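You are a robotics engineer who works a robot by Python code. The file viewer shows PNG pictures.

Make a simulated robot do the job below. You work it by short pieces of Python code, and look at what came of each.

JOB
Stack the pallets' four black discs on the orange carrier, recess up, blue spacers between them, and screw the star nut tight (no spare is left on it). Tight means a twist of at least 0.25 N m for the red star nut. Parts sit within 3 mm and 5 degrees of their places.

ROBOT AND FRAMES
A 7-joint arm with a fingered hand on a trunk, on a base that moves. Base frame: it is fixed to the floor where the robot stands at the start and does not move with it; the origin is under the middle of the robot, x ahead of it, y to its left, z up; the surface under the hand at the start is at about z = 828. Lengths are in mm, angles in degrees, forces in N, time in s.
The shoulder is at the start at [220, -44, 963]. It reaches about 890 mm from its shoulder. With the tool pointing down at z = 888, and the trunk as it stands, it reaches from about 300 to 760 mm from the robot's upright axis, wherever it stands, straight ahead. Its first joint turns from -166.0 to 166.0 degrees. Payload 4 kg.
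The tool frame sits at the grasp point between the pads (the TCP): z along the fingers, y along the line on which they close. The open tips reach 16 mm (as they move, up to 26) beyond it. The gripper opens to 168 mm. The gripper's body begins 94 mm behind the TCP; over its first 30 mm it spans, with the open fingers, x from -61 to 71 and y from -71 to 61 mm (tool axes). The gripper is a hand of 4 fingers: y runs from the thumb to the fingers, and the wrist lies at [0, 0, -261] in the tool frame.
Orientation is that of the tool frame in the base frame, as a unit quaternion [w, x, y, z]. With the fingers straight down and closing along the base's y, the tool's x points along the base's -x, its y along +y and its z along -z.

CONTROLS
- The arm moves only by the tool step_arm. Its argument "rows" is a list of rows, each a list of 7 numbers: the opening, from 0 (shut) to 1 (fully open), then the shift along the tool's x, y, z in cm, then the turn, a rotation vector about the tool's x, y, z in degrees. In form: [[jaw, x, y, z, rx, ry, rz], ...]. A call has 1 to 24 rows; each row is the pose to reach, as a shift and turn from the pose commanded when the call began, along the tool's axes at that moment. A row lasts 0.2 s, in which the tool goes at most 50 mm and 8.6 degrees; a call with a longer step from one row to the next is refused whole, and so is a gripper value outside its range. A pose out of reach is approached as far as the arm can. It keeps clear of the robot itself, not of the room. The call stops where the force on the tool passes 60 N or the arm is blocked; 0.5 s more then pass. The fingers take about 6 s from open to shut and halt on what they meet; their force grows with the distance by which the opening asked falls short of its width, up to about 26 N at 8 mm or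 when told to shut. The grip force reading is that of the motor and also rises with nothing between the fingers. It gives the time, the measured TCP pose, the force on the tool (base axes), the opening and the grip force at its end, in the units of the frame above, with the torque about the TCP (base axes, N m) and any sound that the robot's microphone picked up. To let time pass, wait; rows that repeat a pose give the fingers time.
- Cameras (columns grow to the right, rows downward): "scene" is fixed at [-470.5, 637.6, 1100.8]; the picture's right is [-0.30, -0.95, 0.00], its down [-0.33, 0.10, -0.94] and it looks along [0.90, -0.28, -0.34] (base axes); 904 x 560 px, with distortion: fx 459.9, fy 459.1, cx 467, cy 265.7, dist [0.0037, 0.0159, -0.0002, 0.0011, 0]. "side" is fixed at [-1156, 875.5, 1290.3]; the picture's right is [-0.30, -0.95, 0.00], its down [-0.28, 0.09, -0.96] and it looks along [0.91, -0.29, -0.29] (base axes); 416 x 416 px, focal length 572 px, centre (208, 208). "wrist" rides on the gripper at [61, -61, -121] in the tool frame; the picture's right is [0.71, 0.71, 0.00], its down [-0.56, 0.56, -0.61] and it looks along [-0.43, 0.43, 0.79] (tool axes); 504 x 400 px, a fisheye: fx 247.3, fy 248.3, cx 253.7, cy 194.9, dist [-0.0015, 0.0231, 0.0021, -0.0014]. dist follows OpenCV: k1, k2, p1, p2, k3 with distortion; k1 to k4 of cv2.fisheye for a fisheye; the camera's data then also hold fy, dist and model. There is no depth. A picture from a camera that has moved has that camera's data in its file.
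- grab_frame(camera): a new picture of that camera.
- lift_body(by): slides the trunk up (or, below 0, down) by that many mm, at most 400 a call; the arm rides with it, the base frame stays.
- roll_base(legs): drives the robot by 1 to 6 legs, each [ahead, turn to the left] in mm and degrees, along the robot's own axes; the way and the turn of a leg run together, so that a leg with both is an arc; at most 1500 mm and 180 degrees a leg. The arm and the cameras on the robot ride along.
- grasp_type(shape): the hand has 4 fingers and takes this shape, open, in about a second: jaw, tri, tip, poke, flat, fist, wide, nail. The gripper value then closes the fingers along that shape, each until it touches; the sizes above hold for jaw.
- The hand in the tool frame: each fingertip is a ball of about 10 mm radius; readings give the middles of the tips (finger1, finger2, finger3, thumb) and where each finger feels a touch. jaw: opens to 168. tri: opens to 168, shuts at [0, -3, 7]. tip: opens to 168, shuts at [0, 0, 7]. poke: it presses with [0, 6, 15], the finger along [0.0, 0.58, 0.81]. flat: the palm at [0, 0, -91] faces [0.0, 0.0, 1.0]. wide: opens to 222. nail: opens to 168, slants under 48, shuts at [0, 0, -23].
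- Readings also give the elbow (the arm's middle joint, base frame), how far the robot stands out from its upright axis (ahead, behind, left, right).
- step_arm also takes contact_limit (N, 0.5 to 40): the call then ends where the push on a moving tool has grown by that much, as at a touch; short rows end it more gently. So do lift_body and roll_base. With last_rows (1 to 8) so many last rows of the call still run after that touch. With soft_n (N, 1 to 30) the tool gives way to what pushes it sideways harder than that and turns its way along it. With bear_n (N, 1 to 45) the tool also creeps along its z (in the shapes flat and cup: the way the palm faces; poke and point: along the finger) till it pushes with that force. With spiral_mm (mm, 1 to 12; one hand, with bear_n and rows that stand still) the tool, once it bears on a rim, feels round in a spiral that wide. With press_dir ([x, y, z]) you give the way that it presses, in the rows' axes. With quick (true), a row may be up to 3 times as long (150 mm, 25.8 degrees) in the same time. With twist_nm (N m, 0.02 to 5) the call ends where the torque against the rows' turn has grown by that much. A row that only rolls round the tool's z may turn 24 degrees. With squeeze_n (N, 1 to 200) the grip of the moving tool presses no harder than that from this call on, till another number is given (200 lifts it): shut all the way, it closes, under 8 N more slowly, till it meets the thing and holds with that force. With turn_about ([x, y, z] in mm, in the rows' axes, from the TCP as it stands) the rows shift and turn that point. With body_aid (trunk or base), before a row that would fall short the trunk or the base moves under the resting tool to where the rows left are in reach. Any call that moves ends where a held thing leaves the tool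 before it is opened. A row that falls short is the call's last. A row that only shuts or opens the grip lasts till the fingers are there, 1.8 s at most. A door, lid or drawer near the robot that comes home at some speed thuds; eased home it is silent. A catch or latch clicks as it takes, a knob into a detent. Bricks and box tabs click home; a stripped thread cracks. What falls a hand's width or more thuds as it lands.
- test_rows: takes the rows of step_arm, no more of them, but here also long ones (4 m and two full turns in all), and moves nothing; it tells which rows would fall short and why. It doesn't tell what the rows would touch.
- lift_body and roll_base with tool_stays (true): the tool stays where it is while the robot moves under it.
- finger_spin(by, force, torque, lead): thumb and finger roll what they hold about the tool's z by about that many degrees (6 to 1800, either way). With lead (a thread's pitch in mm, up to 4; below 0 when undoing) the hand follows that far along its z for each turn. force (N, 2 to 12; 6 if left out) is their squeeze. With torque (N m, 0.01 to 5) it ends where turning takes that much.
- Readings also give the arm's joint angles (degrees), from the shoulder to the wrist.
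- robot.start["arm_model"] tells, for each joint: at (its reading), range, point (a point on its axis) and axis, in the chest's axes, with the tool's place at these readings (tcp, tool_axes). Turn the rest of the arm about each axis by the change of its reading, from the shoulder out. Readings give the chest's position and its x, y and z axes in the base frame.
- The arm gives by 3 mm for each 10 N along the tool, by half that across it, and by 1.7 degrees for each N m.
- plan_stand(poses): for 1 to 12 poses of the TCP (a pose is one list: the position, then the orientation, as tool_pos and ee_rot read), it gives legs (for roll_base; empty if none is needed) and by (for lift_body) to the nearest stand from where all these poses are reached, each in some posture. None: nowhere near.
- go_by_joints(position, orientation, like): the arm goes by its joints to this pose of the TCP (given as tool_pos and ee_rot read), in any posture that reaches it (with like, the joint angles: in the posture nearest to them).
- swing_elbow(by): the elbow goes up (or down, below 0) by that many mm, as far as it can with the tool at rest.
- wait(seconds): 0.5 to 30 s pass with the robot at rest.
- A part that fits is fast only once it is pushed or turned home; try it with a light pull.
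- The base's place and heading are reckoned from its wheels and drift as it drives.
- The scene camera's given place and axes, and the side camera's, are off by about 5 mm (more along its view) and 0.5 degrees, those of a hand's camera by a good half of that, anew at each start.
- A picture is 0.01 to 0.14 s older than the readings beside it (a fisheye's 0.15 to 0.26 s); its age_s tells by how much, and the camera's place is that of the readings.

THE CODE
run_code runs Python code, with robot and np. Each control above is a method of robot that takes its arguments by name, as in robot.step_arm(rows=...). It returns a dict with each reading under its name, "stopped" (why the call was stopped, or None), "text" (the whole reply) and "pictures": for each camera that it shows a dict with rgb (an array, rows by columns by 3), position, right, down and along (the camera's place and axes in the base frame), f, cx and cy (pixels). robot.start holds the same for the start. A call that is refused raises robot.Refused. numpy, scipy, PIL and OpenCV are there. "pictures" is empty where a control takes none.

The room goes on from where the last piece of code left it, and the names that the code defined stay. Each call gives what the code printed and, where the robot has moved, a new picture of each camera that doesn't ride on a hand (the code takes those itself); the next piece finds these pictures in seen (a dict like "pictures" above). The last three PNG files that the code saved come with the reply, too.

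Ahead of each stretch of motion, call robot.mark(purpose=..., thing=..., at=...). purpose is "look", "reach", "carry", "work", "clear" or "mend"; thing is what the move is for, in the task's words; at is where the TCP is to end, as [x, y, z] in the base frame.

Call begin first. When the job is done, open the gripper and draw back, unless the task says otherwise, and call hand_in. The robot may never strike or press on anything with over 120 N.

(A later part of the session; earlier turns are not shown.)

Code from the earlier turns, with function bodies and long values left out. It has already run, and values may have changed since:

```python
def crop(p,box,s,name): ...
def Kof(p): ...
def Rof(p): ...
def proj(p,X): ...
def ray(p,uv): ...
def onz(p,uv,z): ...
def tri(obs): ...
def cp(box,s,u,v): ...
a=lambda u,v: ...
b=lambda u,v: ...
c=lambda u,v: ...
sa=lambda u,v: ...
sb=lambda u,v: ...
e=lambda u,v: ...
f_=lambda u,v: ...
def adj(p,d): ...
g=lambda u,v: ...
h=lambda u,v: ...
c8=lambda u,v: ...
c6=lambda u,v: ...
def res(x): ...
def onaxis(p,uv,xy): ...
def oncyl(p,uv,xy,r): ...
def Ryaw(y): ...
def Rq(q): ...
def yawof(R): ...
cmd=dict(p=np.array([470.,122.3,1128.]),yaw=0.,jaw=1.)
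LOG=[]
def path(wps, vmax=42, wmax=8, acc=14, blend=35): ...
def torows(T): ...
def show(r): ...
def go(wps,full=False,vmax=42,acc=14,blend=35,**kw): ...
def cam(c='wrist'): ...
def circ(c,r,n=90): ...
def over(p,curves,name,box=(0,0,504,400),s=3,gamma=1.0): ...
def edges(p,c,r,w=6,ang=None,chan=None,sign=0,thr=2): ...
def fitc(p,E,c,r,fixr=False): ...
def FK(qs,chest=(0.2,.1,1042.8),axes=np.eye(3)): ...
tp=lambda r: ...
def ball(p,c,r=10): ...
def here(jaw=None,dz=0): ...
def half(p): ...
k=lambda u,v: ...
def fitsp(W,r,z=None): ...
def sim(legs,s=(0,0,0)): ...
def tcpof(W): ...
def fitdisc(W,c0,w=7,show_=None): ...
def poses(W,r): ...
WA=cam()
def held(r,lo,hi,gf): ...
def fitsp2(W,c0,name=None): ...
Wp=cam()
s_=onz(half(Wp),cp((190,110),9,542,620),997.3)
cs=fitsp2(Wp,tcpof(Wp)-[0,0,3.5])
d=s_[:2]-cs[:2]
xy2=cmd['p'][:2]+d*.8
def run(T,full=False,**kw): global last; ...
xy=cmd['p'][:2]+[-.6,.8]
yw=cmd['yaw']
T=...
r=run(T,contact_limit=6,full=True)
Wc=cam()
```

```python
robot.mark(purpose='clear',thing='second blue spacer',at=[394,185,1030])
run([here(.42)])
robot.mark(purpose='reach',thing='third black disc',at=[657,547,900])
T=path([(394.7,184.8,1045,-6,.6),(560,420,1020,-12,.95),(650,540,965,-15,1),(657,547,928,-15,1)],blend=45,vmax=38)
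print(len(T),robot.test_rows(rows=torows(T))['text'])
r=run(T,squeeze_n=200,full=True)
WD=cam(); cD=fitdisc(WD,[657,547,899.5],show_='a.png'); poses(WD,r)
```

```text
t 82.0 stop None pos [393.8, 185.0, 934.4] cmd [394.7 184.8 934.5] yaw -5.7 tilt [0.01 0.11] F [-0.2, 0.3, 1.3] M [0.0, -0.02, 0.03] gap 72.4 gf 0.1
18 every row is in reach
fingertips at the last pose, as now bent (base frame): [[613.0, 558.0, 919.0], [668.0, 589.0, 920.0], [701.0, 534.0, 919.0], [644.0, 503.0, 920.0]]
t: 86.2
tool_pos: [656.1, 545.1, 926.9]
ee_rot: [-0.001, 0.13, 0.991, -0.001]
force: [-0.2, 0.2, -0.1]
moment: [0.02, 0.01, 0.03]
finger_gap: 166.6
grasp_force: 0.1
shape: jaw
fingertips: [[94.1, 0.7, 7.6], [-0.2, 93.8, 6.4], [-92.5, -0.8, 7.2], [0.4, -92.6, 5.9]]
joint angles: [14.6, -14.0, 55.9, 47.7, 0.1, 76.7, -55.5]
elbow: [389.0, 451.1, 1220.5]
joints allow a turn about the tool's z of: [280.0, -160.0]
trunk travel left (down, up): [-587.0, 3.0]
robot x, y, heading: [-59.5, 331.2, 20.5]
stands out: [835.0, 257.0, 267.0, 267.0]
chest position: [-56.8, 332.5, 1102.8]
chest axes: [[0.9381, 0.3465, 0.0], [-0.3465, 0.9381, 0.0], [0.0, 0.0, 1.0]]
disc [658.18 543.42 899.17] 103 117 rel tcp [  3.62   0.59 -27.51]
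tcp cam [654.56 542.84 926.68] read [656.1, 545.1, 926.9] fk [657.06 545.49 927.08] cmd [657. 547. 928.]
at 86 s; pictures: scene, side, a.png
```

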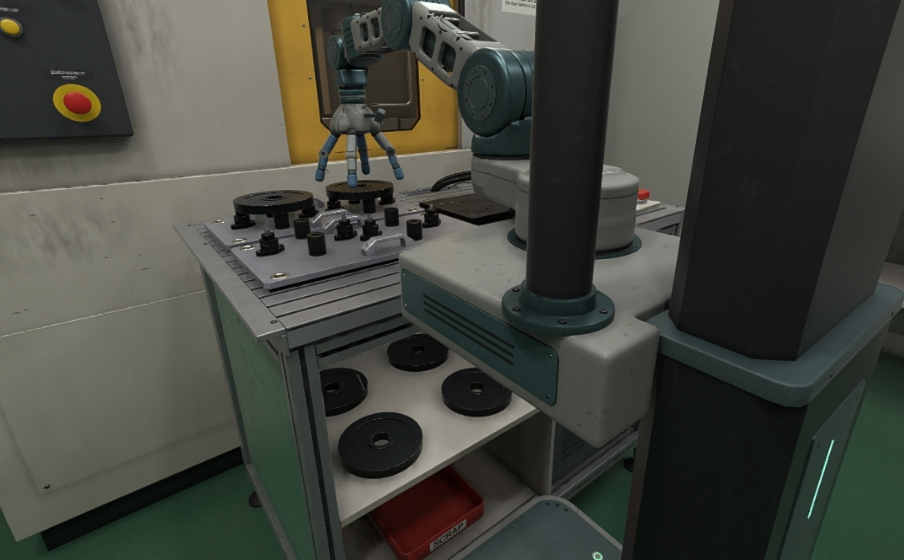

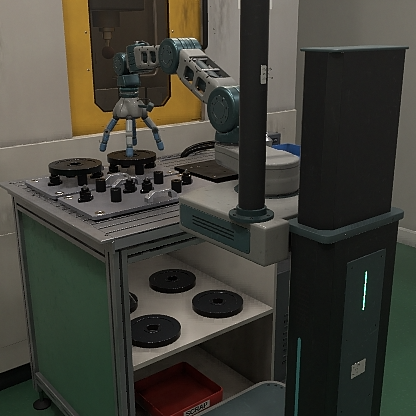

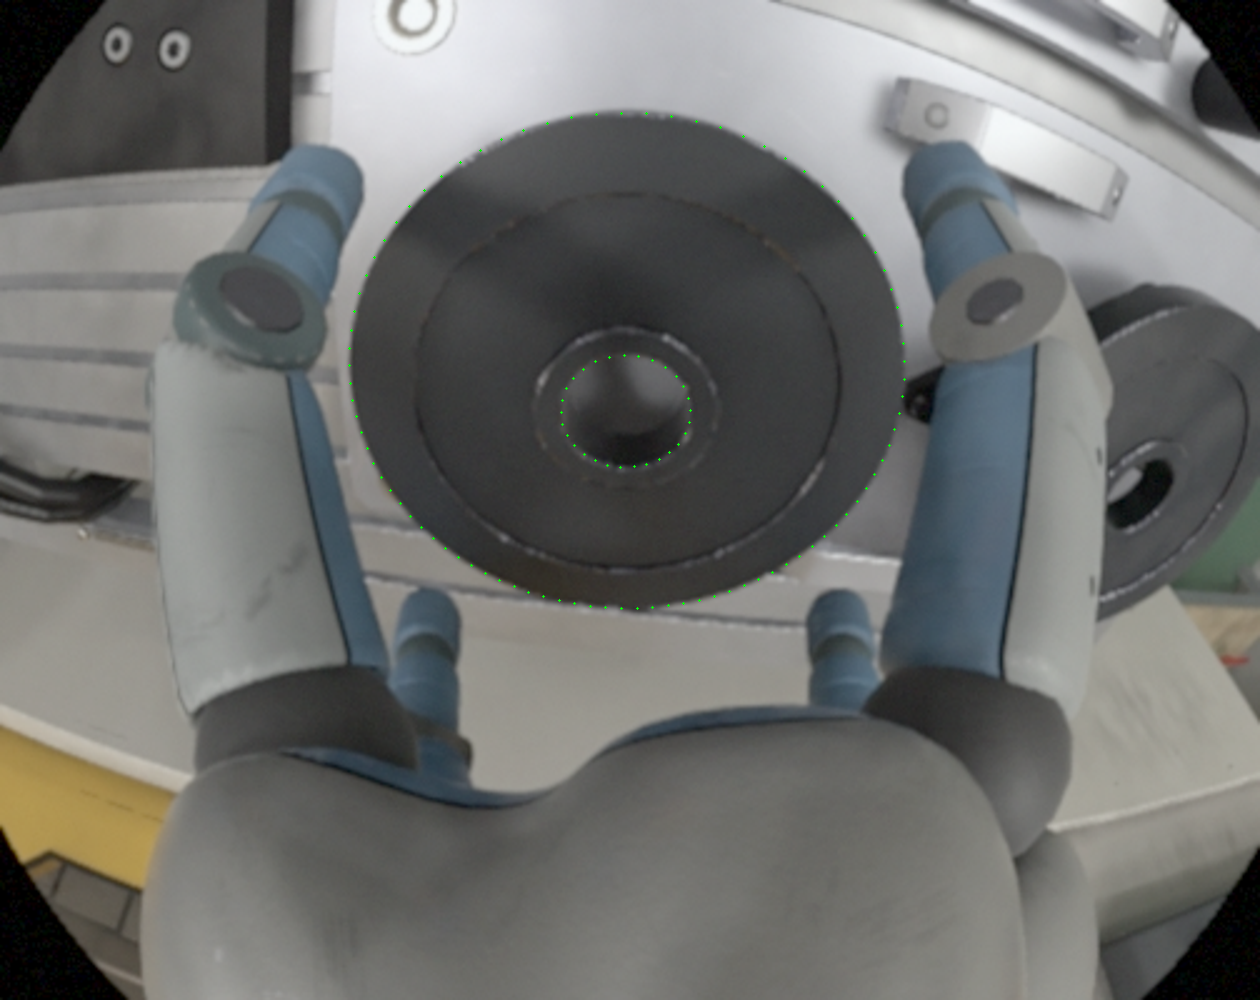

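```python
xy=cmd['p'][:2]+[3.3,.6]
r=go([(*xy,920,-15,1),(*xy,902.3,-15,1)],contact_limit=6,vmax=5,acc=5,blend=3)
assert not r['stopped']
r=run([here(0.8)]); print(r.get('touch'))
assert held(r,152,163,20) and max(t[2] for t in r['touch'])<5.5
robot.mark(purpose='carry',thing='third black disc',at=[395,185.5,949])
T=path([here(dz=38),(560,440,1020,-11,.8),(470,300,1045,-8,.8),(394.3,185.3,1045,-6,.8),(394.3,185.3,1004,-6,.8)],blend=40,acc=8,vmax=36)
print(len(T),T[:4],robot.test_rows(rows=torows(T))['text'])
r=run(T,full=True)
Wc=cam(); cc=fitdisc(Wc,tcpof(Wc)-[0,0,2],w=4); poses(Wc,r)
over(half(Wc),[circ([*cc[:2],998],5,20),circ(cc,18,40)],'a.png',box=(205,135,305,225),gamma=.6,s=10)
```

```text
t 87.9 stop None pos [659.3, 546.1, 900.2] cmd [660.3 547.6 902.3] yaw -14.9 tilt [-0.13 -0.1 ] F [-0.3, 0.4, 0.4] M [-0.01, 0.01, 0.0] gap 166.6 gf 0.0
t 88.8 stop None pos [659.4, 547.1, 901.5] cmd [660.3 547.6 902.3] yaw -14.9 tilt [-0.11  0.01] F [-0.9, -1.4, 0.4] M [0.1, -0.01, 0.03] gap 156.8 gf 26.0
[[80.5, -0.3, 2.9], [-0.5, 79.7, 1.3], [-80.3, 0.1, 1.5], [0.7, -79.6, 2.1]]
20 [[660.3  547.6  907.58 -15.     0.8 ]
 [660.3  547.6  920.39 -15.     0.8 ]
 [656.62 543.65 939.64 -14.85   0.8 ]
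 [641.21 527.12 955.47 -14.24   0.8 ]] every row is in reach
fingertips at the last pose, as now bent (base frame): [[306.0, 194.0, 995.0], [402.0, 272.0, 995.0], [480.0, 176.0, 994.0], [384.0, 99.0, 996.0]]
t: 93.2
tool_pos: [392.9, 184.8, 1002.8]
ee_rot: [-0.001, 0.052, 0.999, 0.001]
force: [0.1, 0.4, -8.9]
moment: [-0.01, 0.0, 0.0]
finger_gap: 157.3
grasp_force: 26.0
shape: jaw
fingertips: [[86.8, -0.6, 8.5], [0.0, 87.0, 8.9], [-86.9, 0.0, 7.8], [0.3, -85.1, 6.9]]
touch: [[80.2, -0.1, 2.1], [-0.2, 80.1, 2.2], [-80.1, 0.2, 1.8], [0.3, -80.7, 2.0]]
joint angles: [62.5, -30.6, -6.1, 124.3, -0.3, 61.9, -95.4]
elbow: [130.9, 237.9, 1368.8]
joints allow a turn about the tool's z of: [290.0, -80.0]
trunk travel left (down, up): [-587.0, 3.0]
robot x, y, heading: [-59.5, 331.2, 20.5]
stands out: [464.0, 257.0, 267.0, 384.0]
chest position: [-56.7, 332.4, 1103.2]
chest axes: [[0.938, 0.3466, -0.0003], [-0.3466, 0.938, 0.0003], [0.0004, -0.0002, 1.0]]
disc [ 391.18  185.15 1001.04] 46 84 rel tcp [-0.68  0.41 -1.37]
tcp cam [ 391.86  184.74 1002.41] read [392.9, 184.8, 1002.8] fk [ 393.9   186.89 1003.25] cmd [ 394.3  185.3 1004. ]
at 93 s; pictures: scene, side, a.png
```

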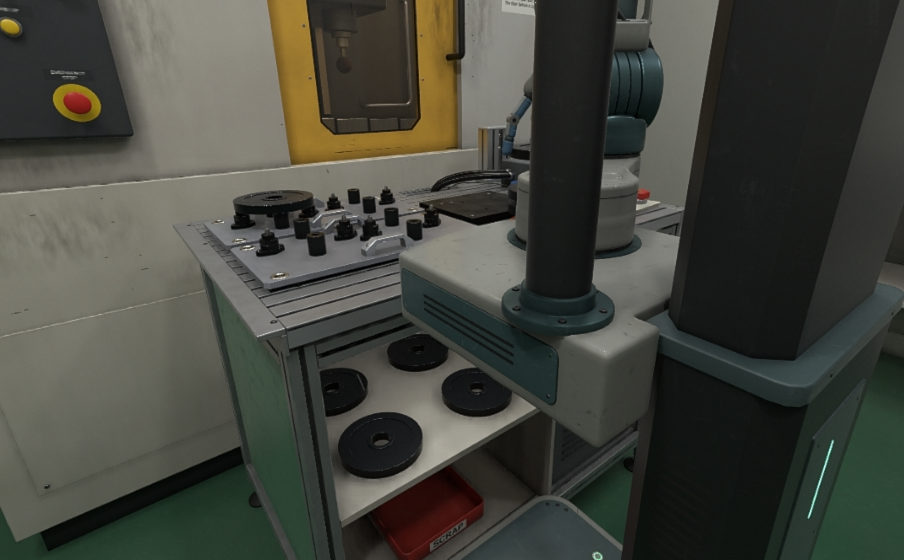

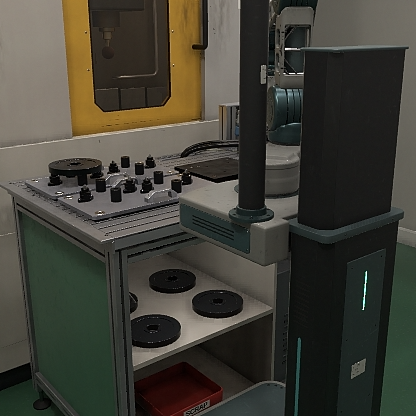

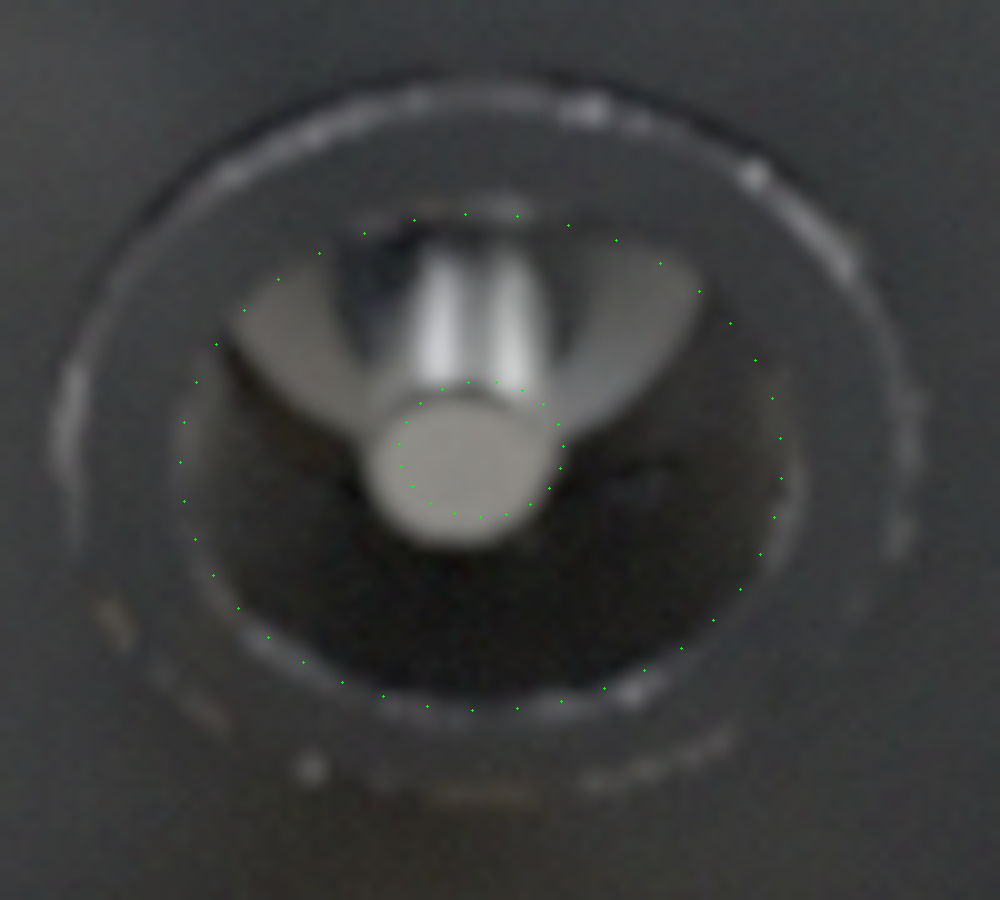

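```python
s_=onz(half(Wc),cp((205,135),10,459,472),998); d=s_[:2]-cc[:2]; print(s_,d)
xy=cmd['p'][:2]+d*.85
T=[(*xy,z,-6,.8) for z in list(np.arange(1000,954,-5.))+[952.5,951,949.5,948,946.5,945,943.5]]
r=run(T,contact_limit=9,full=True)
Wc=cam(); cc=fitdisc(Wc,tcpof(Wc)-[0,0,1.5],w=4,show_='a.png'); poses(Wc,r)
```

```text
[393.28 185.1  998.  ] [ 2.1  -0.05]
t: 96.9
tool_pos: [394.7, 185.0, 951.0]
ee_rot: [-0.002, 0.053, 0.999, 0.001]
force: [-1.0, 0.7, -6.3]
moment: [-0.03, 0.06, -0.02]
finger_gap: 157.3
grasp_force: 26.4
shape: jaw
fingertips: [[86.8, -0.6, 8.5], [0.2, 87.5, 7.4], [-86.9, 0.0, 7.8], [0.3, -85.1, 6.9]]
touch: [[79.4, -0.4, 1.8], [0.3, 79.7, 2.2], [-80.0, 0.1, 1.7], [0.1, -78.5, 1.7]]
joint angles: [62.4, -30.4, -0.2, 129.6, -0.1, 50.7, -95.6]
elbow: [154.7, 234.8, 1362.4]
joints allow a turn about the tool's z of: [290.0, -80.0]
trunk travel left (down, up): [-587.0, 3.0]
robot x, y, heading: [-59.5, 331.2, 20.5]
stands out: [465.0, 257.0, 267.0, 385.0]
chest position: [-56.7, 332.4, 1103.1]
chest axes: [[0.938, 0.3465, -0.0003], [-0.3465, 0.938, 0.0003], [0.0004, -0.0002, 1.0]]
stopped in row 16: the force on the tool changed by as much as was asked; the commanded pose now lies on the row's line, as far along as the tool got
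disc [392.22 184.79 950.28] 47 87 rel tcp [-0.75  0.63 -1.75]
tcp cam [392.97 184.16 952.03] read [394.7, 185.0, 951.0] fk [395.68 185.61 950.58] cmd [396.09 185.26 951.  ]
at 97 s; pictures: scene, side, a.png
```

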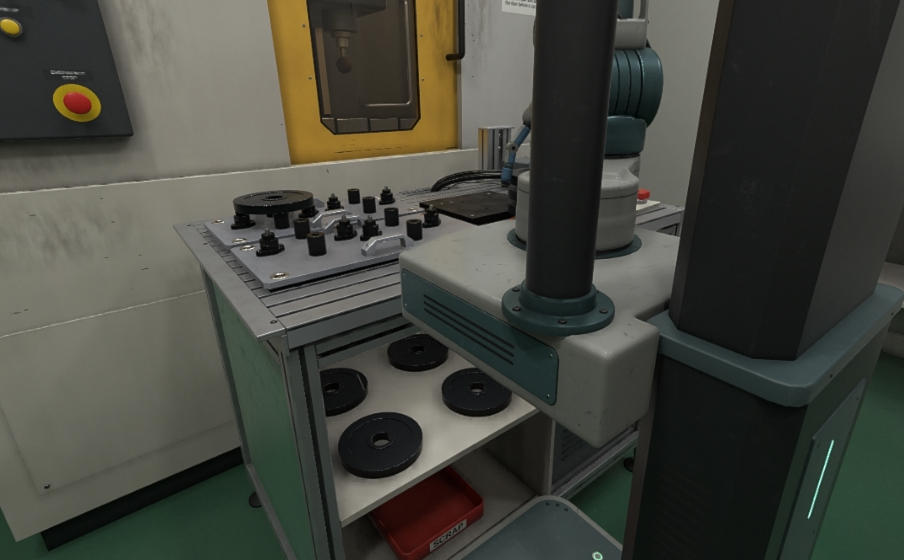

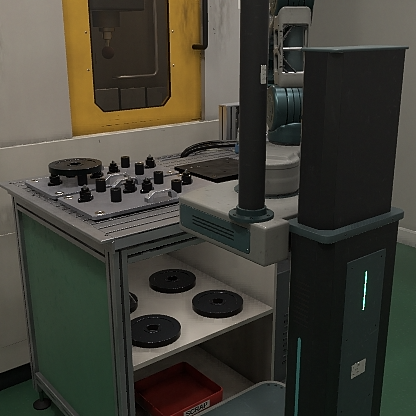

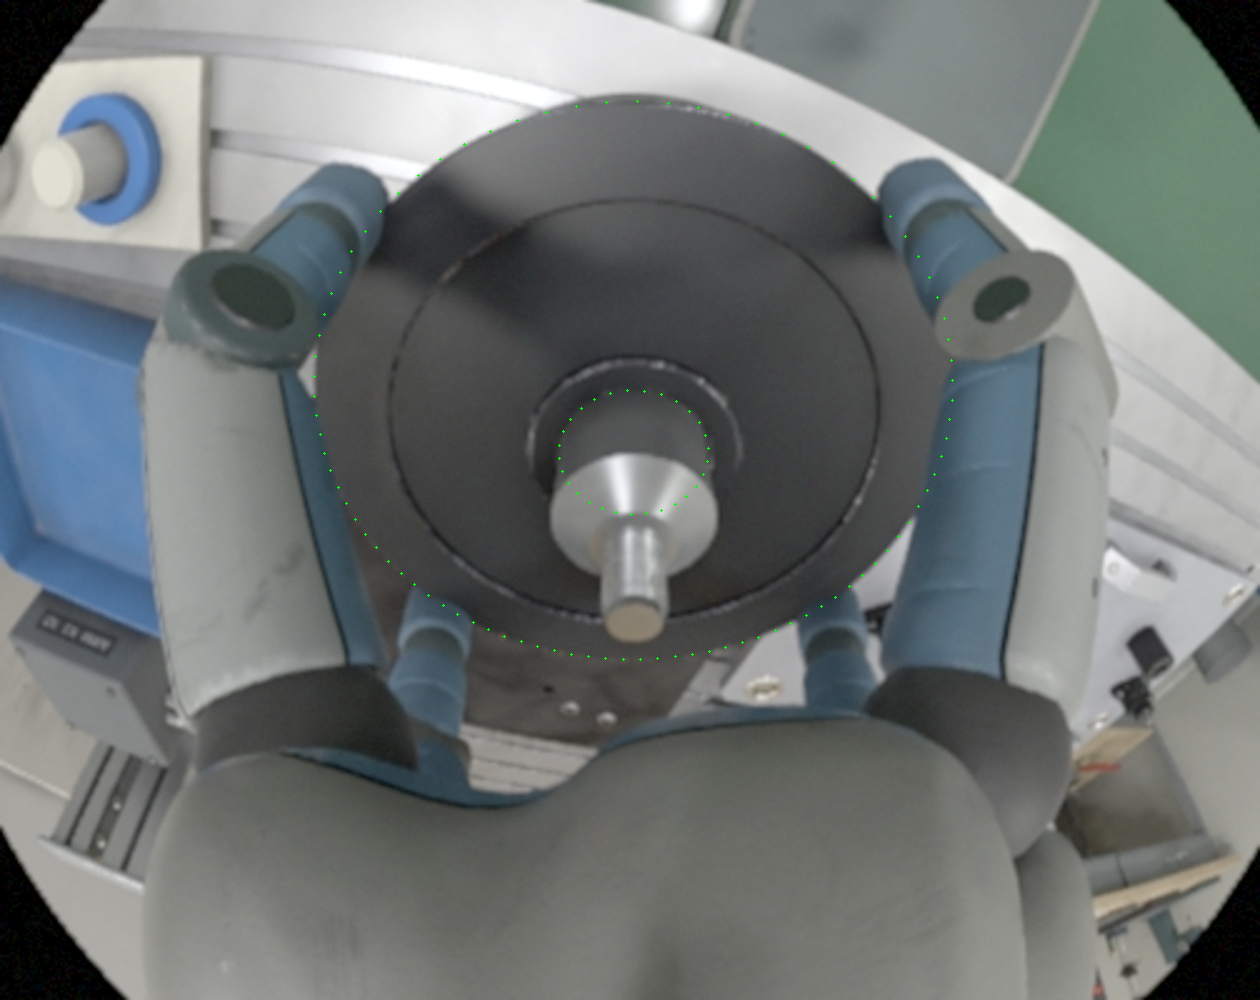

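```python
robot.mark(purpose='clear',thing='third black disc',at=[395,185,1030])
r=run([here(1.0)])
Wc=cam(); cc=fitdisc(Wc,tcpof(Wc)-[0,0,1.5],w=4)
robot.mark(purpose='reach',thing='third blue spacer',at=[464,-43,854])
r=go([(*cmd['p'][:2],1040,-7,.82),(458,-20,1020,-22,.52),(465,-43.3,893,-25,.44)],blend=45,vmax=36)
Ws3=cam(); poses(Ws3,r)
cs=fitsp2(Ws3,[462,-45,850],'a.png')
```

```text
t 97.8 stop None pos [394.2, 185.2, 950.7] cmd [396.09 185.26 951.  ] yaw -6.1 tilt [0.01 0.11] F [-0.2, -0.4, 0.8] M [0.01, -0.01, -0.02] gap 165.0 gf 0.2
disc [392.78 185.03 949.05] 51 79 rel tcp [-0.29  0.47 -1.47]
t 101.0 stop None pos [463.9, -42.6, 889.6] cmd [465.  -43.3 893. ] yaw -25.1 tilt [0. 0.] F [-0.2, 0.9, 0.1] M [-0.01, -0.03, 0.0] gap 73.1 gf 0.0
tcp cam [461.11 -42.81 889.71] read [463.9, -42.6, 889.6] fk [464.17 -42.21 889.8 ] cmd [465.  -43.3 893. ]
spacer [461.66 -43.91 850.  ] r 28.213703738667167 31 33 rel tcp [  0.56  -1.09 -39.71]
at 101 s; pictures: scene, side, a.png
```

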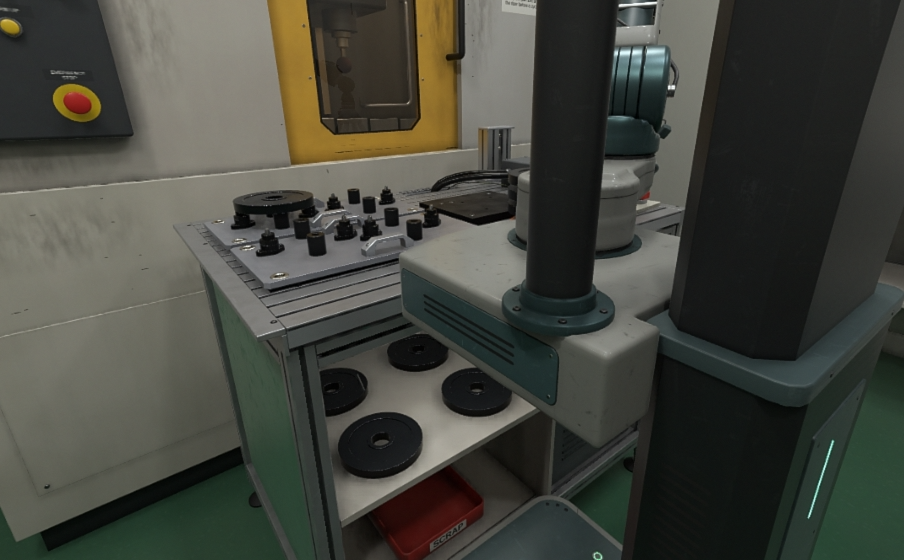

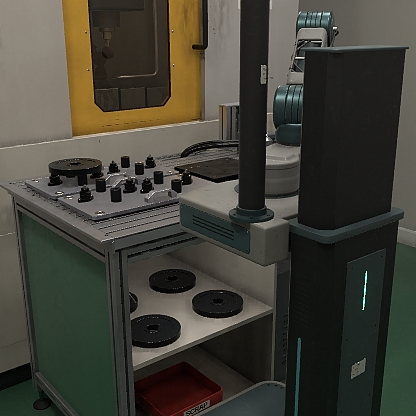

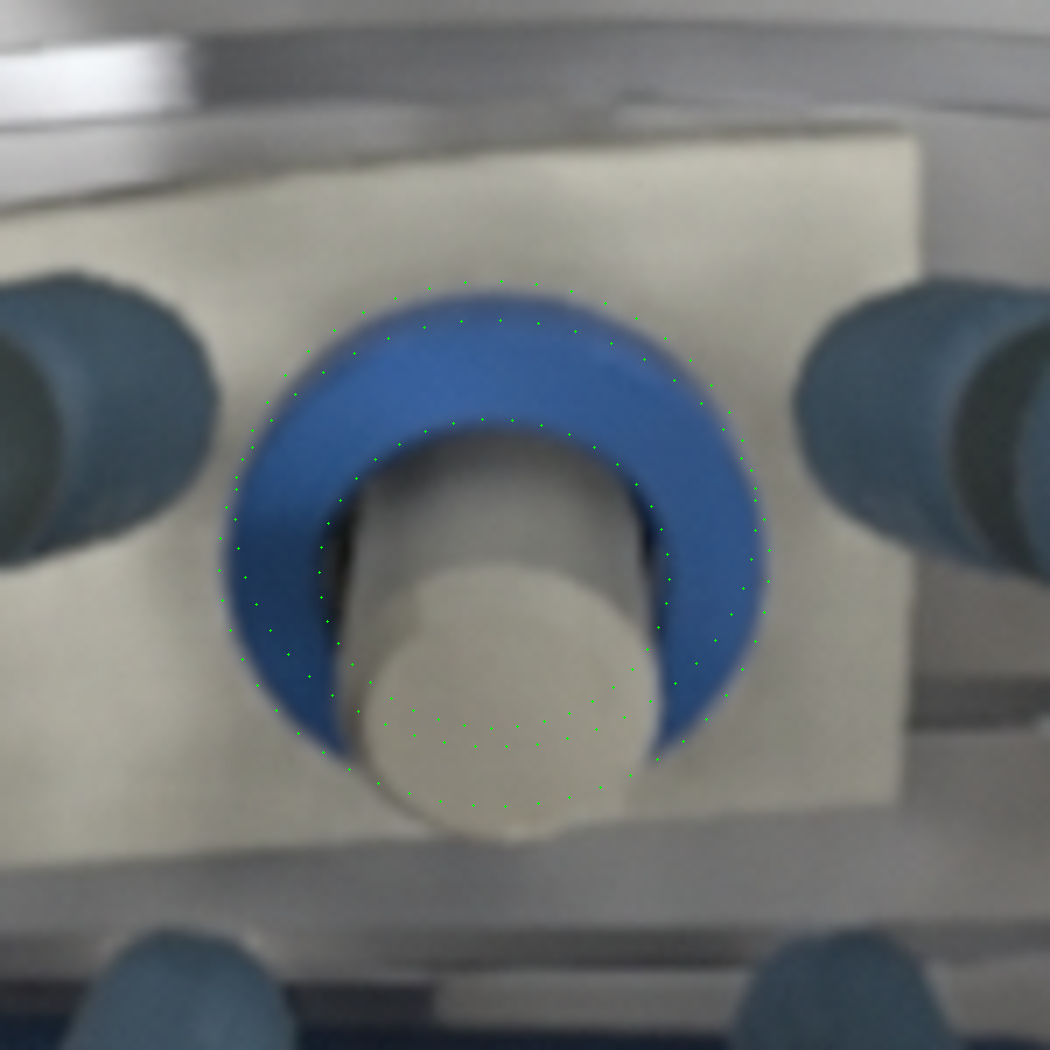

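```python
cmd['p'][2]-=2
xy=cmd['p'][:2]+[.6,-1.1]
r=go([(*xy,855,-25,.44)],contact_limit=4,vmax=5,acc=2.5)
assert r['tool_pos'][2]<857
r=run([here(.2)],squeeze_n=8); print(r.get('touch'),r['fingertips'])
Wq=cam(); fitsp2(Wq,tcpof(Wq)-[0,0,3.5]); poses(Wq,r)
over(Wq,[],'a.png',box=(130,70,380,250),gamma=.8,s=4)
assert held(r,48,58,6) and max(t[2] for t in r['touch'])<9.5
robot.mark(purpose='carry',thing='third blue spacer',at=[395,185,965])
r=go([here(dz=80),(440,40,1030,-18,.2),(394.5,184.3,1040,-6,.2),(394.5,184.3,1001,-6,.2)],blend=30,acc=8,vmax=36)
Wp=cam(); poses(Wp,r); cs=fitsp2(Wp,tcpof(Wp)-[0,0,3.5])
over(half(Wp),[circ([*cs[:2],998],5,20),circ([*cs[:2],970],17,40),circ(cs,28.7,40)],'b.png',box=(190,110,320,230),gamma=.7,s=9)
c2=fitdisc(Wp,[393,185,949.3],w=4)
```

```text
t 103.1 stop None pos [463.9, -43.5, 855.2] cmd [465.6 -44.4 855. ] yaw -25.1 tilt [ 0.11 -0.02] F [0.0, -0.5, 1.3] M [0.0, -0.03, -0.01] gap 73.2 gf 0.0
t 104.2 stop None pos [463.7, -43.5, 855.0] cmd [465.6 -44.4 855. ] yaw -25.1 tilt [0.14 0.09] F [0.4, -0.3, -0.4] M [0.01, 0.02, 0.03] gap 52.9 gf 7.7
[[27.8, -0.2, 6.0], [-0.1, 28.8, 7.0], [-28.2, -0.3, 6.5], [0.1, -28.4, 6.6]] [[34.7, -0.1, 5.6], [0.1, 35.0, 7.6], [-34.5, 0.1, 5.3], [0.1, -36.2, 6.4]]
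spacer [459.21 -46.09 852.63] r 28.184938804441046 24 26 rel tcp [-2.19 -0.03 -3.5 ]
tcp cam [461.4  -46.06 856.13] read [463.7, -43.5, 855.0] fk [464.69 -43.68 855.62] cmd [465.6 -44.4 855. ]
t 107.7 stop None pos [391.6, 185.2, 1001.3] cmd [ 394.5  184.3 1001. ] yaw -6.2 tilt [-0.12 -0.11] F [-0.3, 0.3, -0.4] M [0.01, -0.01, 0.04] gap 52.9 gf 8.1
tcp cam [ 392.11  184.14 1002.06] read [391.6, 185.2, 1001.3] fk [ 393.32  185.97 1001.18] cmd [ 394.5  184.3 1001. ]
spacer [390.11 183.26 998.56] r 28.599737879937468 41 51 rel tcp [-2.   -0.88 -3.5 ]
disc [393.05 184.5  948.84] 55 68 rel tcp [  0.94   0.35 -53.23]
at 108 s; pictures: scene, side, a.png, b.png
```

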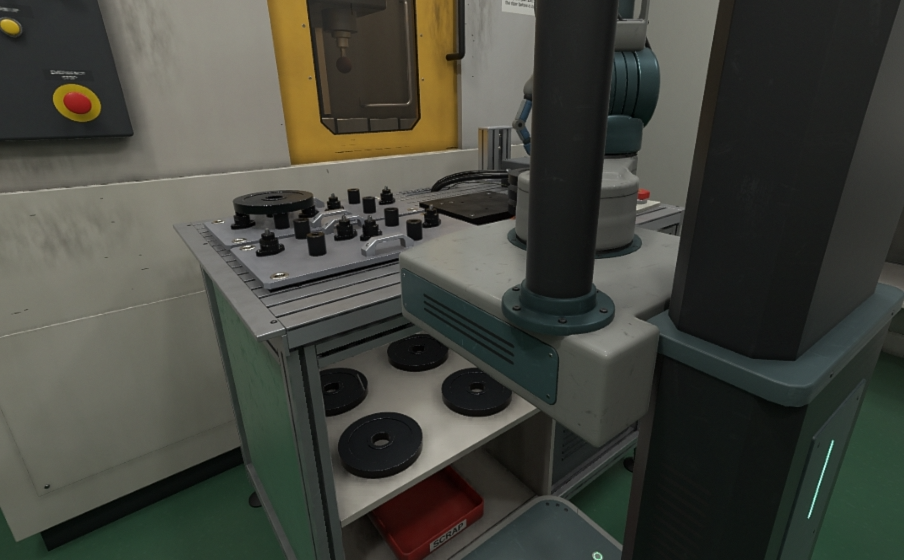

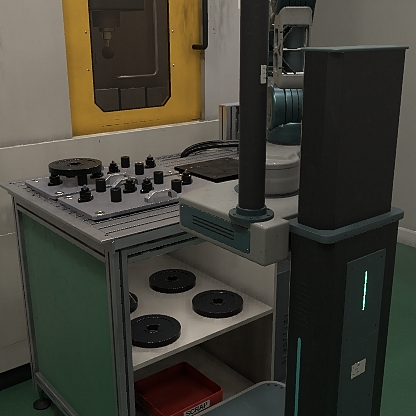

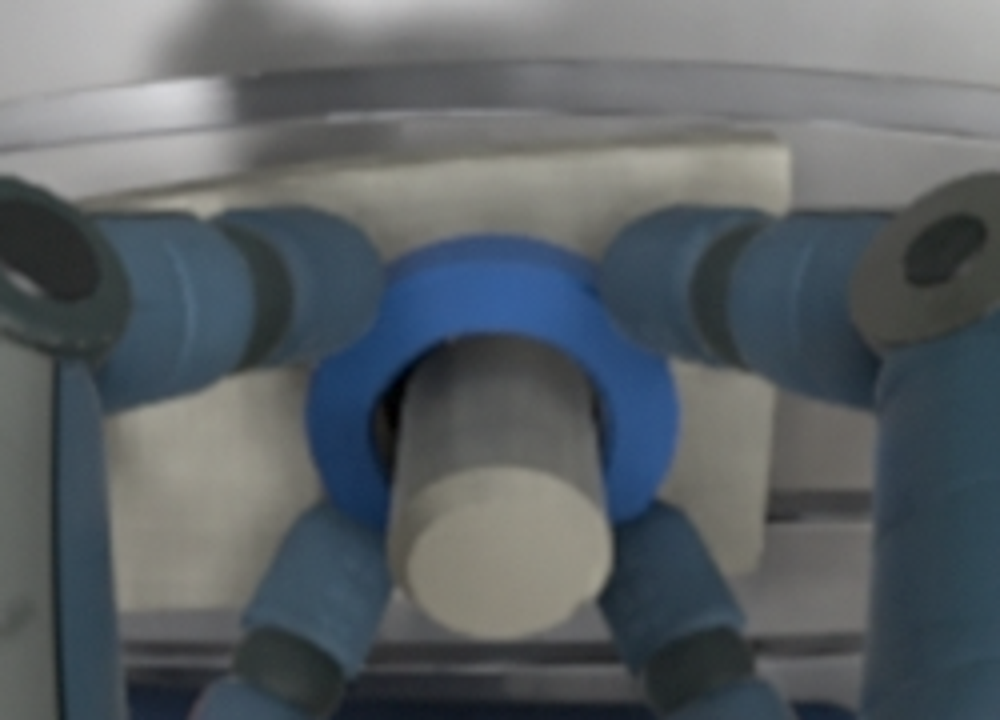

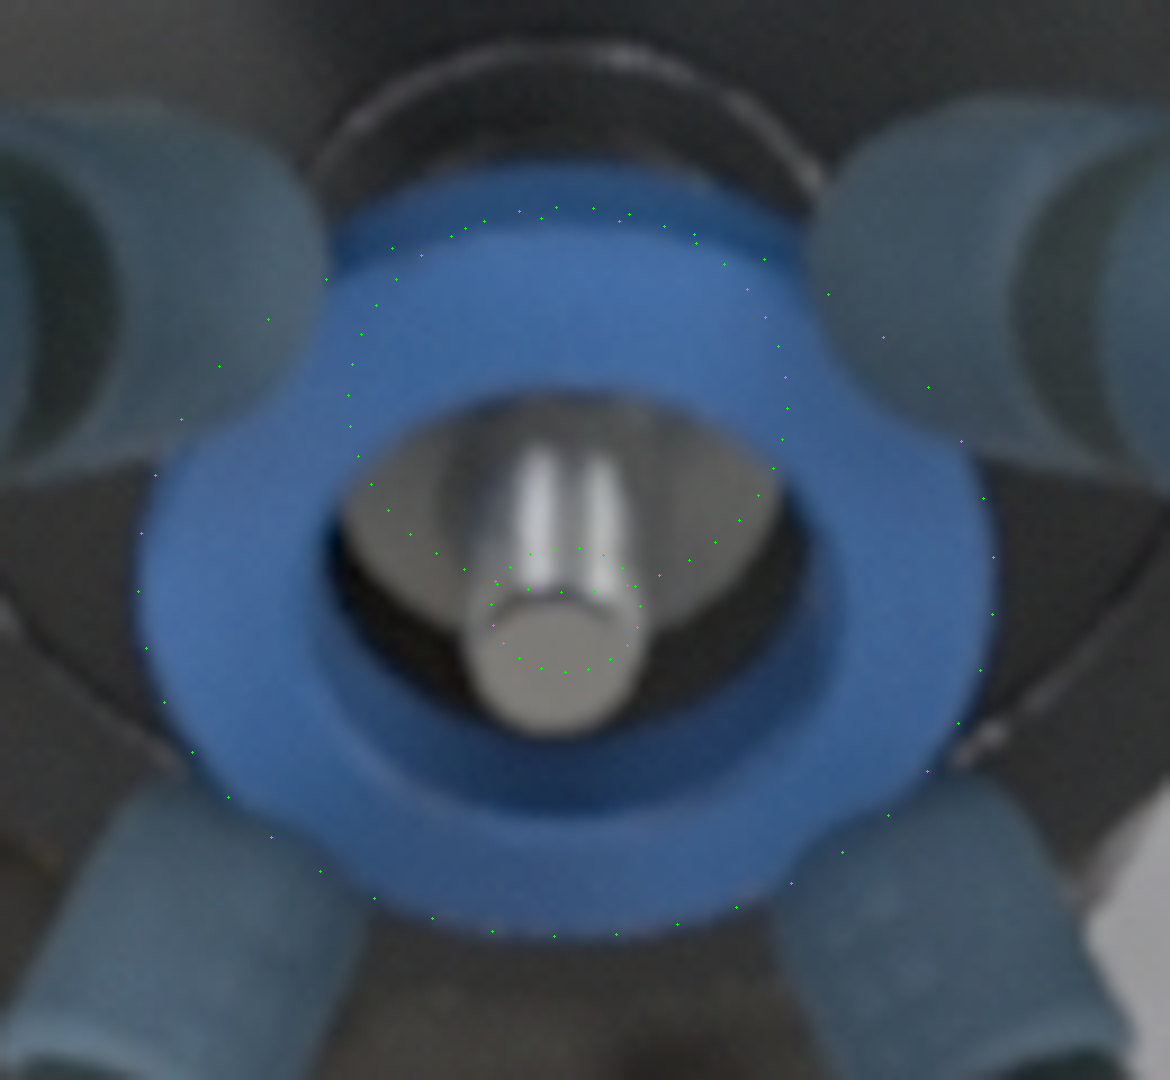

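```python
s_=onz(half(Wp),cp((190,110),9,556,668),998.3); cs=fitsp2(Wp,tcpof(Wp)-[0,0,5.5]); d=s_[:2]-cs[:2]; print(s_,d)
xy=cmd['p'][:2]+[1.8,.6]
T=[(*xy,z,-6,.2) for z in [997,992,987,982,977,972,969.5,968,966.5,965,963.5,962]]
r=run(T,contact_limit=6,full=True)
Wc=cam(); poses(Wc,r); fitsp2(Wc,tcpof(Wc)-[0,0,5]); fitdisc(Wc,[393,185,949],w=4)
over(Wc,[],'b.png',box=(130,70,380,300),gamma=.6,s=4)
print('C',onz(half(WD),cp((0,0),2.5,1138,495),899.2),onz(half(WA),cp((0,0),2.5,102,489),899.2))
```

```text
spacer [391.16 184.11 996.56] r 29.073082586089757 41 51 rel tcp [-0.94 -0.03 -5.5 ]
[394.02 185.57 998.3 ] [2.85 1.46]
t: 110.7
tool_pos: [393.9, 185.5, 966.2]
ee_rot: [0.001, 0.054, 0.999, -0.001]
force: [-2.4, 1.3, 1.6]
moment: [0.04, 0.0, 0.03]
finger_gap: 53.0
grasp_force: 7.6
shape: jaw
fingertips: [[34.7, -0.1, 5.6], [-0.5, 34.2, 5.6], [-34.5, 0.1, 5.3], [0.1, -36.2, 6.4]]
touch: [[27.9, -0.4, 6.1], [-0.2, 28.1, 6.1], [-28.5, 0.2, 5.1], [-0.1, -28.0, 5.8]]
joint angles: [61.0, -28.5, -2.3, 128.5, 0.1, 53.8, -96.2]
elbow: [148.0, 239.9, 1365.5]
joints allow a turn about the tool's z of: [290.0, -80.0]
trunk travel left (down, up): [-588.0, 2.0]
robot x, y, heading: [-59.5, 331.2, 20.5]
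stands out: [452.0, 257.0, 267.0, 373.0]
chest position: [-57.4, 332.7, 1103.6]
chest axes: [[0.9381, 0.3465, 0.0002], [-0.3465, 0.9381, -0.0002], [-0.0003, 0.0001, 1.0]]
stopped in row 12: the force on the tool changed by as much as was asked; the commanded pose now lies on the row's line, as far along as the tool got
tcp cam [394.   184.53 966.13] read [393.9, 185.5, 966.2] fk [396.18 185.91 966.39] cmd [396.3 184.9 966.2]
spacer [392.7  184.43 961.13] r 29.06639667163657 27 35 rel tcp [-1.3  -0.11 -5.  ]
disc [392.72 185.32 948.4 ] 49 76 rel tcp [ -1.28   0.78 -17.73]
C [583.95 730.66 899.2 ] [584.58 734.83 899.2 ]
at 111 s; pictures: scene, side, b.png
```

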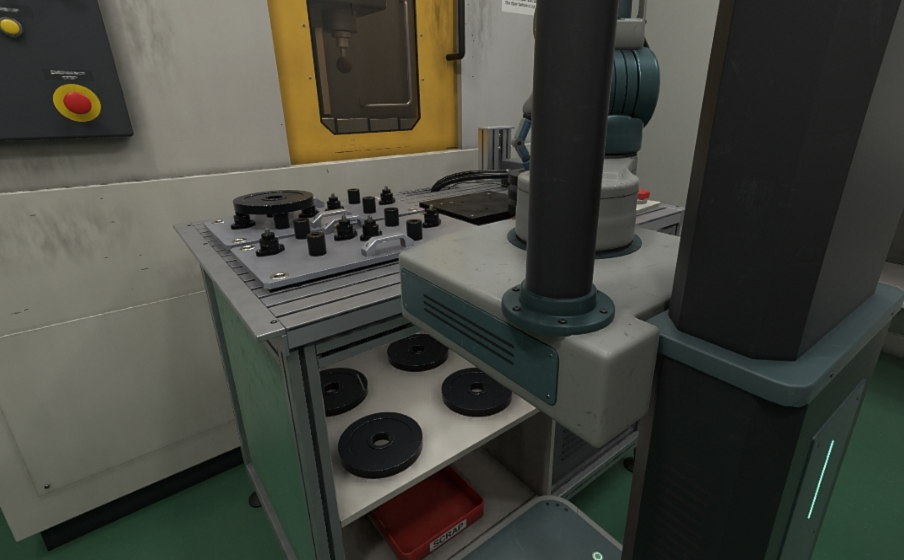

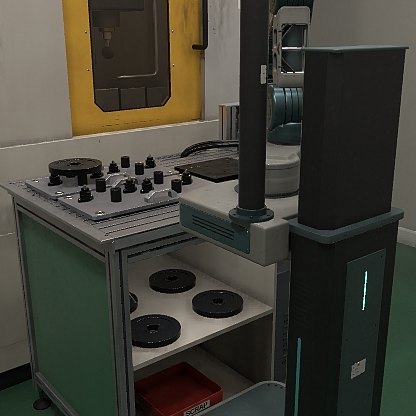

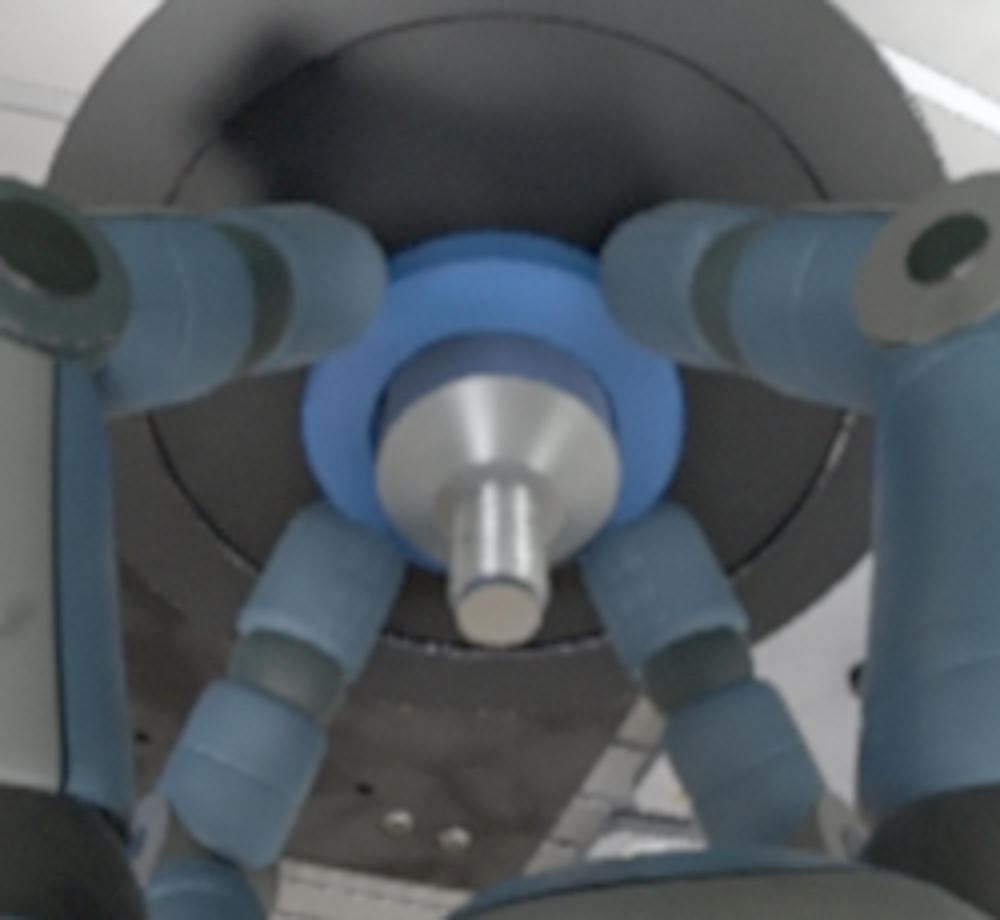

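```python
robot.mark(purpose='clear',thing='third blue spacer',at=[394,185,1030])
run([here(.42)])
robot.mark(purpose='reach',thing='fourth black disc',at=[585,733,901])
T=path([(*cmd['p'][:2],1048,-6,.55),(500,490,1015,-6,.88),(578,718,965,-6,1),(586.5,735,929,-6,1)],blend=40,vmax=38)
print(len(T),robot.test_rows(rows=torows(T))['text'])
r=run(T,squeeze_n=200,full=True)
WC=cam(); cC=fitdisc(WC,[584,732,899.5],show_='a.png'); poses(WC,r)
```

```text
t 111.7 stop None pos [396.4, 185.1, 966.0] cmd [396.3 184.9 966.2] yaw -6.2 tilt [ 0.1  -0.23] F [0.6, 0.0, 0.2] M [0.02, -0.01, -0.01] gap 70.7 gf 0.1
20 every row is in reach
fingertips at the last pose, as now bent (base frame): [[541.0, 739.0, 922.0], [590.0, 779.0, 921.0], [630.0, 730.0, 921.0], [581.0, 691.0, 922.0]]
t: 116.2
tool_pos: [586.3, 735.9, 927.0]
ee_rot: [0.0, 0.054, 0.999, -0.002]
force: [-0.1, 0.6, -0.5]
moment: [0.0, 0.01, 0.0]
finger_gap: 166.7
grasp_force: 0.2
shape: jaw
fingertips: [[94.4, 0.2, 6.2], [-0.3, 93.6, 7.1], [-93.3, -0.3, 6.9], [-0.2, -92.6, 5.7]]
joint angles: [-4.9, -10.6, 62.4, 35.8, 1.1, 81.9, -49.1]
elbow: [351.5, 570.1, 1191.8]
joints allow a turn about the tool's z of: [250.0, -150.0]
trunk travel left (down, up): [-588.0, 2.0]
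robot x, y, heading: [-59.5, 331.2, 20.5]
stands out: [842.0, 257.0, 267.0, 267.0]
chest position: [-57.1, 332.6, 1103.7]
chest axes: [[0.9381, 0.3465, 0.0], [-0.3465, 0.9381, 0.0], [0.0, 0.0, 1.0]]
disc [583.61 732.09 900.52] 115 120 rel tcp [ -0.26  -1.19 -27.14]
tcp cam [583.88 733.28 927.65] read [586.3, 735.9, 927.0] fk [586.53 736.31 927.53] cmd [586.5 735.  929. ]
at 116 s; pictures: scene, side, a.png
```

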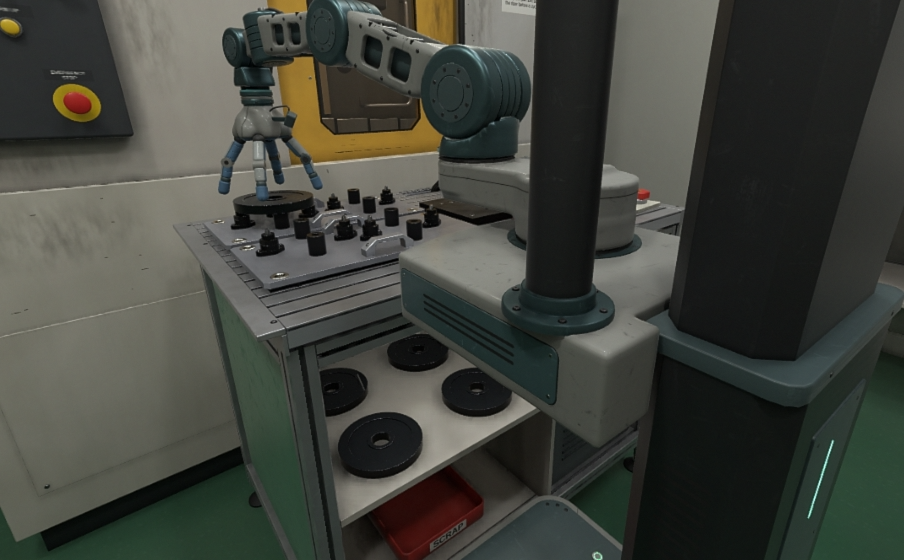

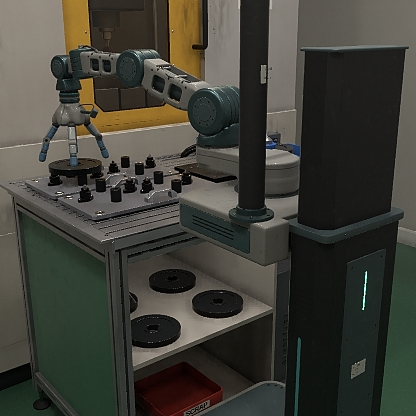

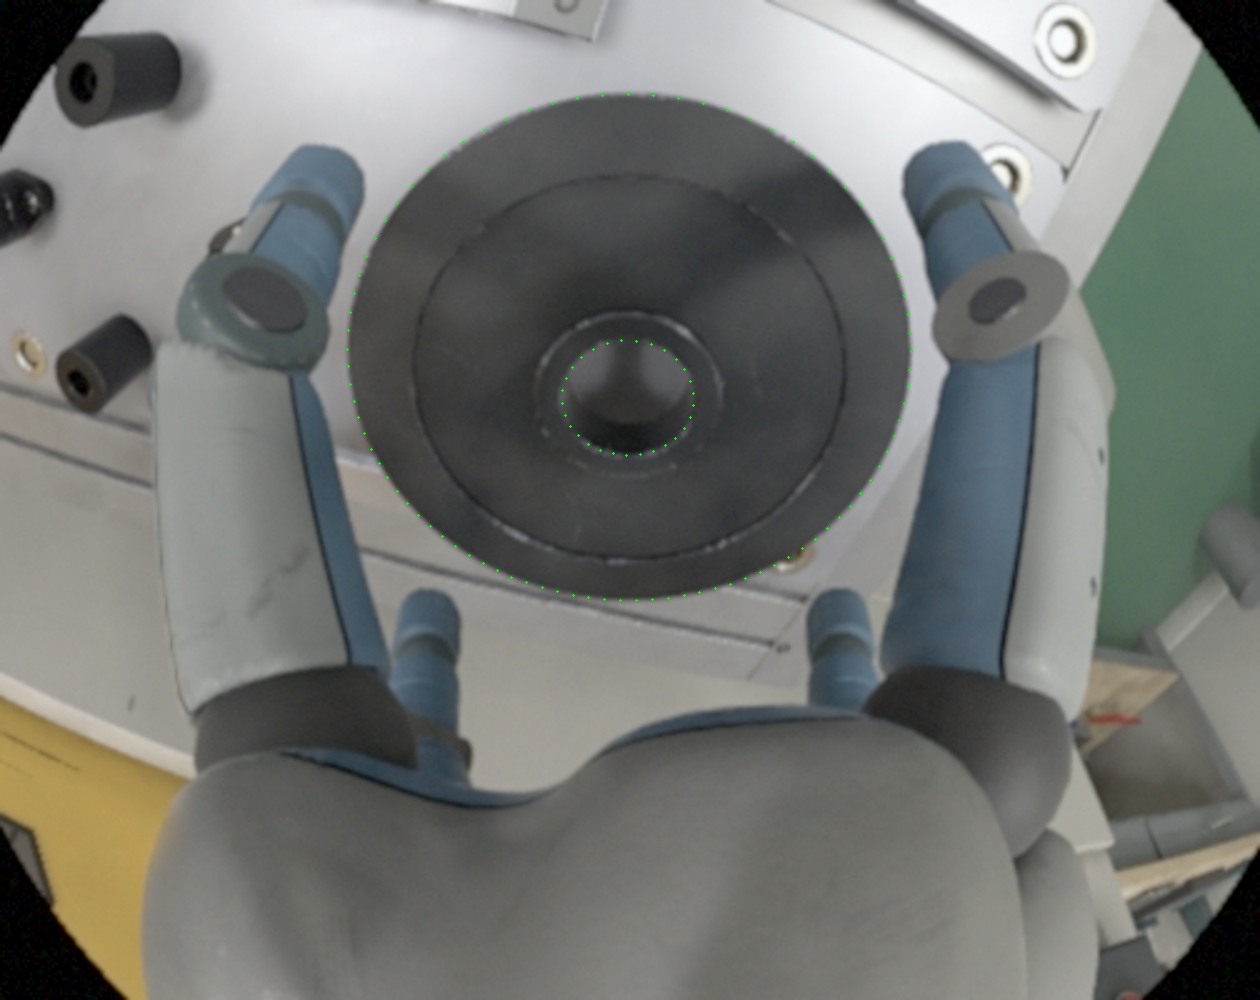

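```python
xy=cmd['p'][:2]+[0.1,-1.4]
r=go([(*xy,921,-6,1),(*xy,903,-6,1)],contact_limit=6,vmax=5,acc=5,blend=3)
assert not r['stopped']
r=run([here(0.8)]); print(r.get('touch'))
assert held(r,152,163,20) and max(t[2] for t in r['touch'])<5.5
robot.mark(purpose='carry',thing='fourth black disc',at=[395,185.5,982])
T=path([here(dz=36),(505,500,1020,-6,.8),(440,320,1045,-6,.8),(395.8,185.3,1045,-6,.8),(395.8,185.3,1004,-6,.8)],blend=40,acc=8,vmax=36)
tt=robot.test_rows(rows=torows(T))['text']; print(len(T),T[:4],tt); assert tt.startswith('every')
r=run(T,full=True)
Wc=cam(); cc=fitdisc(Wc,tcpof(Wc)-[0,0,2],w=4); poses(Wc,r)
over(half(Wc),[circ([*cc[:2],998],5,20),circ(cc,18,40)],'a.png',box=(205,135,305,225),gamma=.6,s=10)
```

```text
t 118.0 stop None pos [584.4, 732.9, 901.6] cmd [586.6 733.6 903. ] yaw -6.2 tilt [-0.01 -0.23] F [-0.3, 0.0, 0.0] M [0.03, -0.01, 0.01] gap 166.7 gf 0.1
t 118.9 stop None pos [585.0, 732.2, 901.8] cmd [586.6 733.6 903. ] yaw -6.1 tilt [-0.01 -0.11] F [0.7, -0.5, 0.3] M [0.07, 0.01, 0.05] gap 154.9 gf 25.9
[[80.0, -0.7, 2.2], [-0.2, 81.3, 2.0], [-80.3, 0.3, 2.3], [-0.2, -77.8, 3.1]]
23 [[586.6  733.6  908.43  -6.     0.8 ]
 [586.59 733.57 921.6   -6.     0.8 ]
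 [583.86 725.77 940.01  -6.     0.8 ]
 [575.1  700.68 950.41  -6.     0.8 ]] every row is in reach
fingertips at the last pose, as now bent (base frame): [[309.0, 194.0, 996.0], [404.0, 273.0, 996.0], [481.0, 176.0, 996.0], [386.0, 101.0, 996.0]]
t: 124.0
tool_pos: [396.5, 184.4, 1004.6]
ee_rot: [-0.001, 0.053, 0.999, -0.002]
force: [0.3, -0.4, -8.9]
moment: [-0.05, 0.03, -0.01]
finger_gap: 154.9
grasp_force: 26.2
shape: jaw
fingertips: [[86.2, -0.3, 7.7], [-0.2, 86.9, 6.0], [-87.2, -0.5, 6.7], [-0.4, -84.8, 6.7]]
touch: [[79.9, 0.1, 2.9], [-0.5, 81.4, 2.9], [-80.2, -0.7, 3.8], [0.5, -77.9, 3.1]]
joint angles: [60.6, -28.0, -6.1, 124.4, 0.4, 61.7, -96.5]
elbow: [130.5, 244.9, 1369.0]
joints allow a turn about the tool's z of: [290.0, -80.0]
trunk travel left (down, up): [-588.0, 2.0]
robot x, y, heading: [-59.5, 331.2, 20.5]
stands out: [466.0, 257.0, 267.0, 386.0]
chest position: [-57.6, 330.0, 1104.0]
chest axes: [[0.938, 0.3466, -0.0003], [-0.3466, 0.938, 0.0003], [0.0004, -0.0002, 1.0]]
disc [ 394.44  185.74 1000.7 ] 48 83 rel tcp [-0.1   1.81 -2.67]
tcp cam [ 394.53  183.93 1003.37] read [396.5, 184.4, 1004.6] fk [ 395.69  182.89 1003.58] cmd [ 395.8  185.3 1004. ]
at 124 s; pictures: scene, side, a.png
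```

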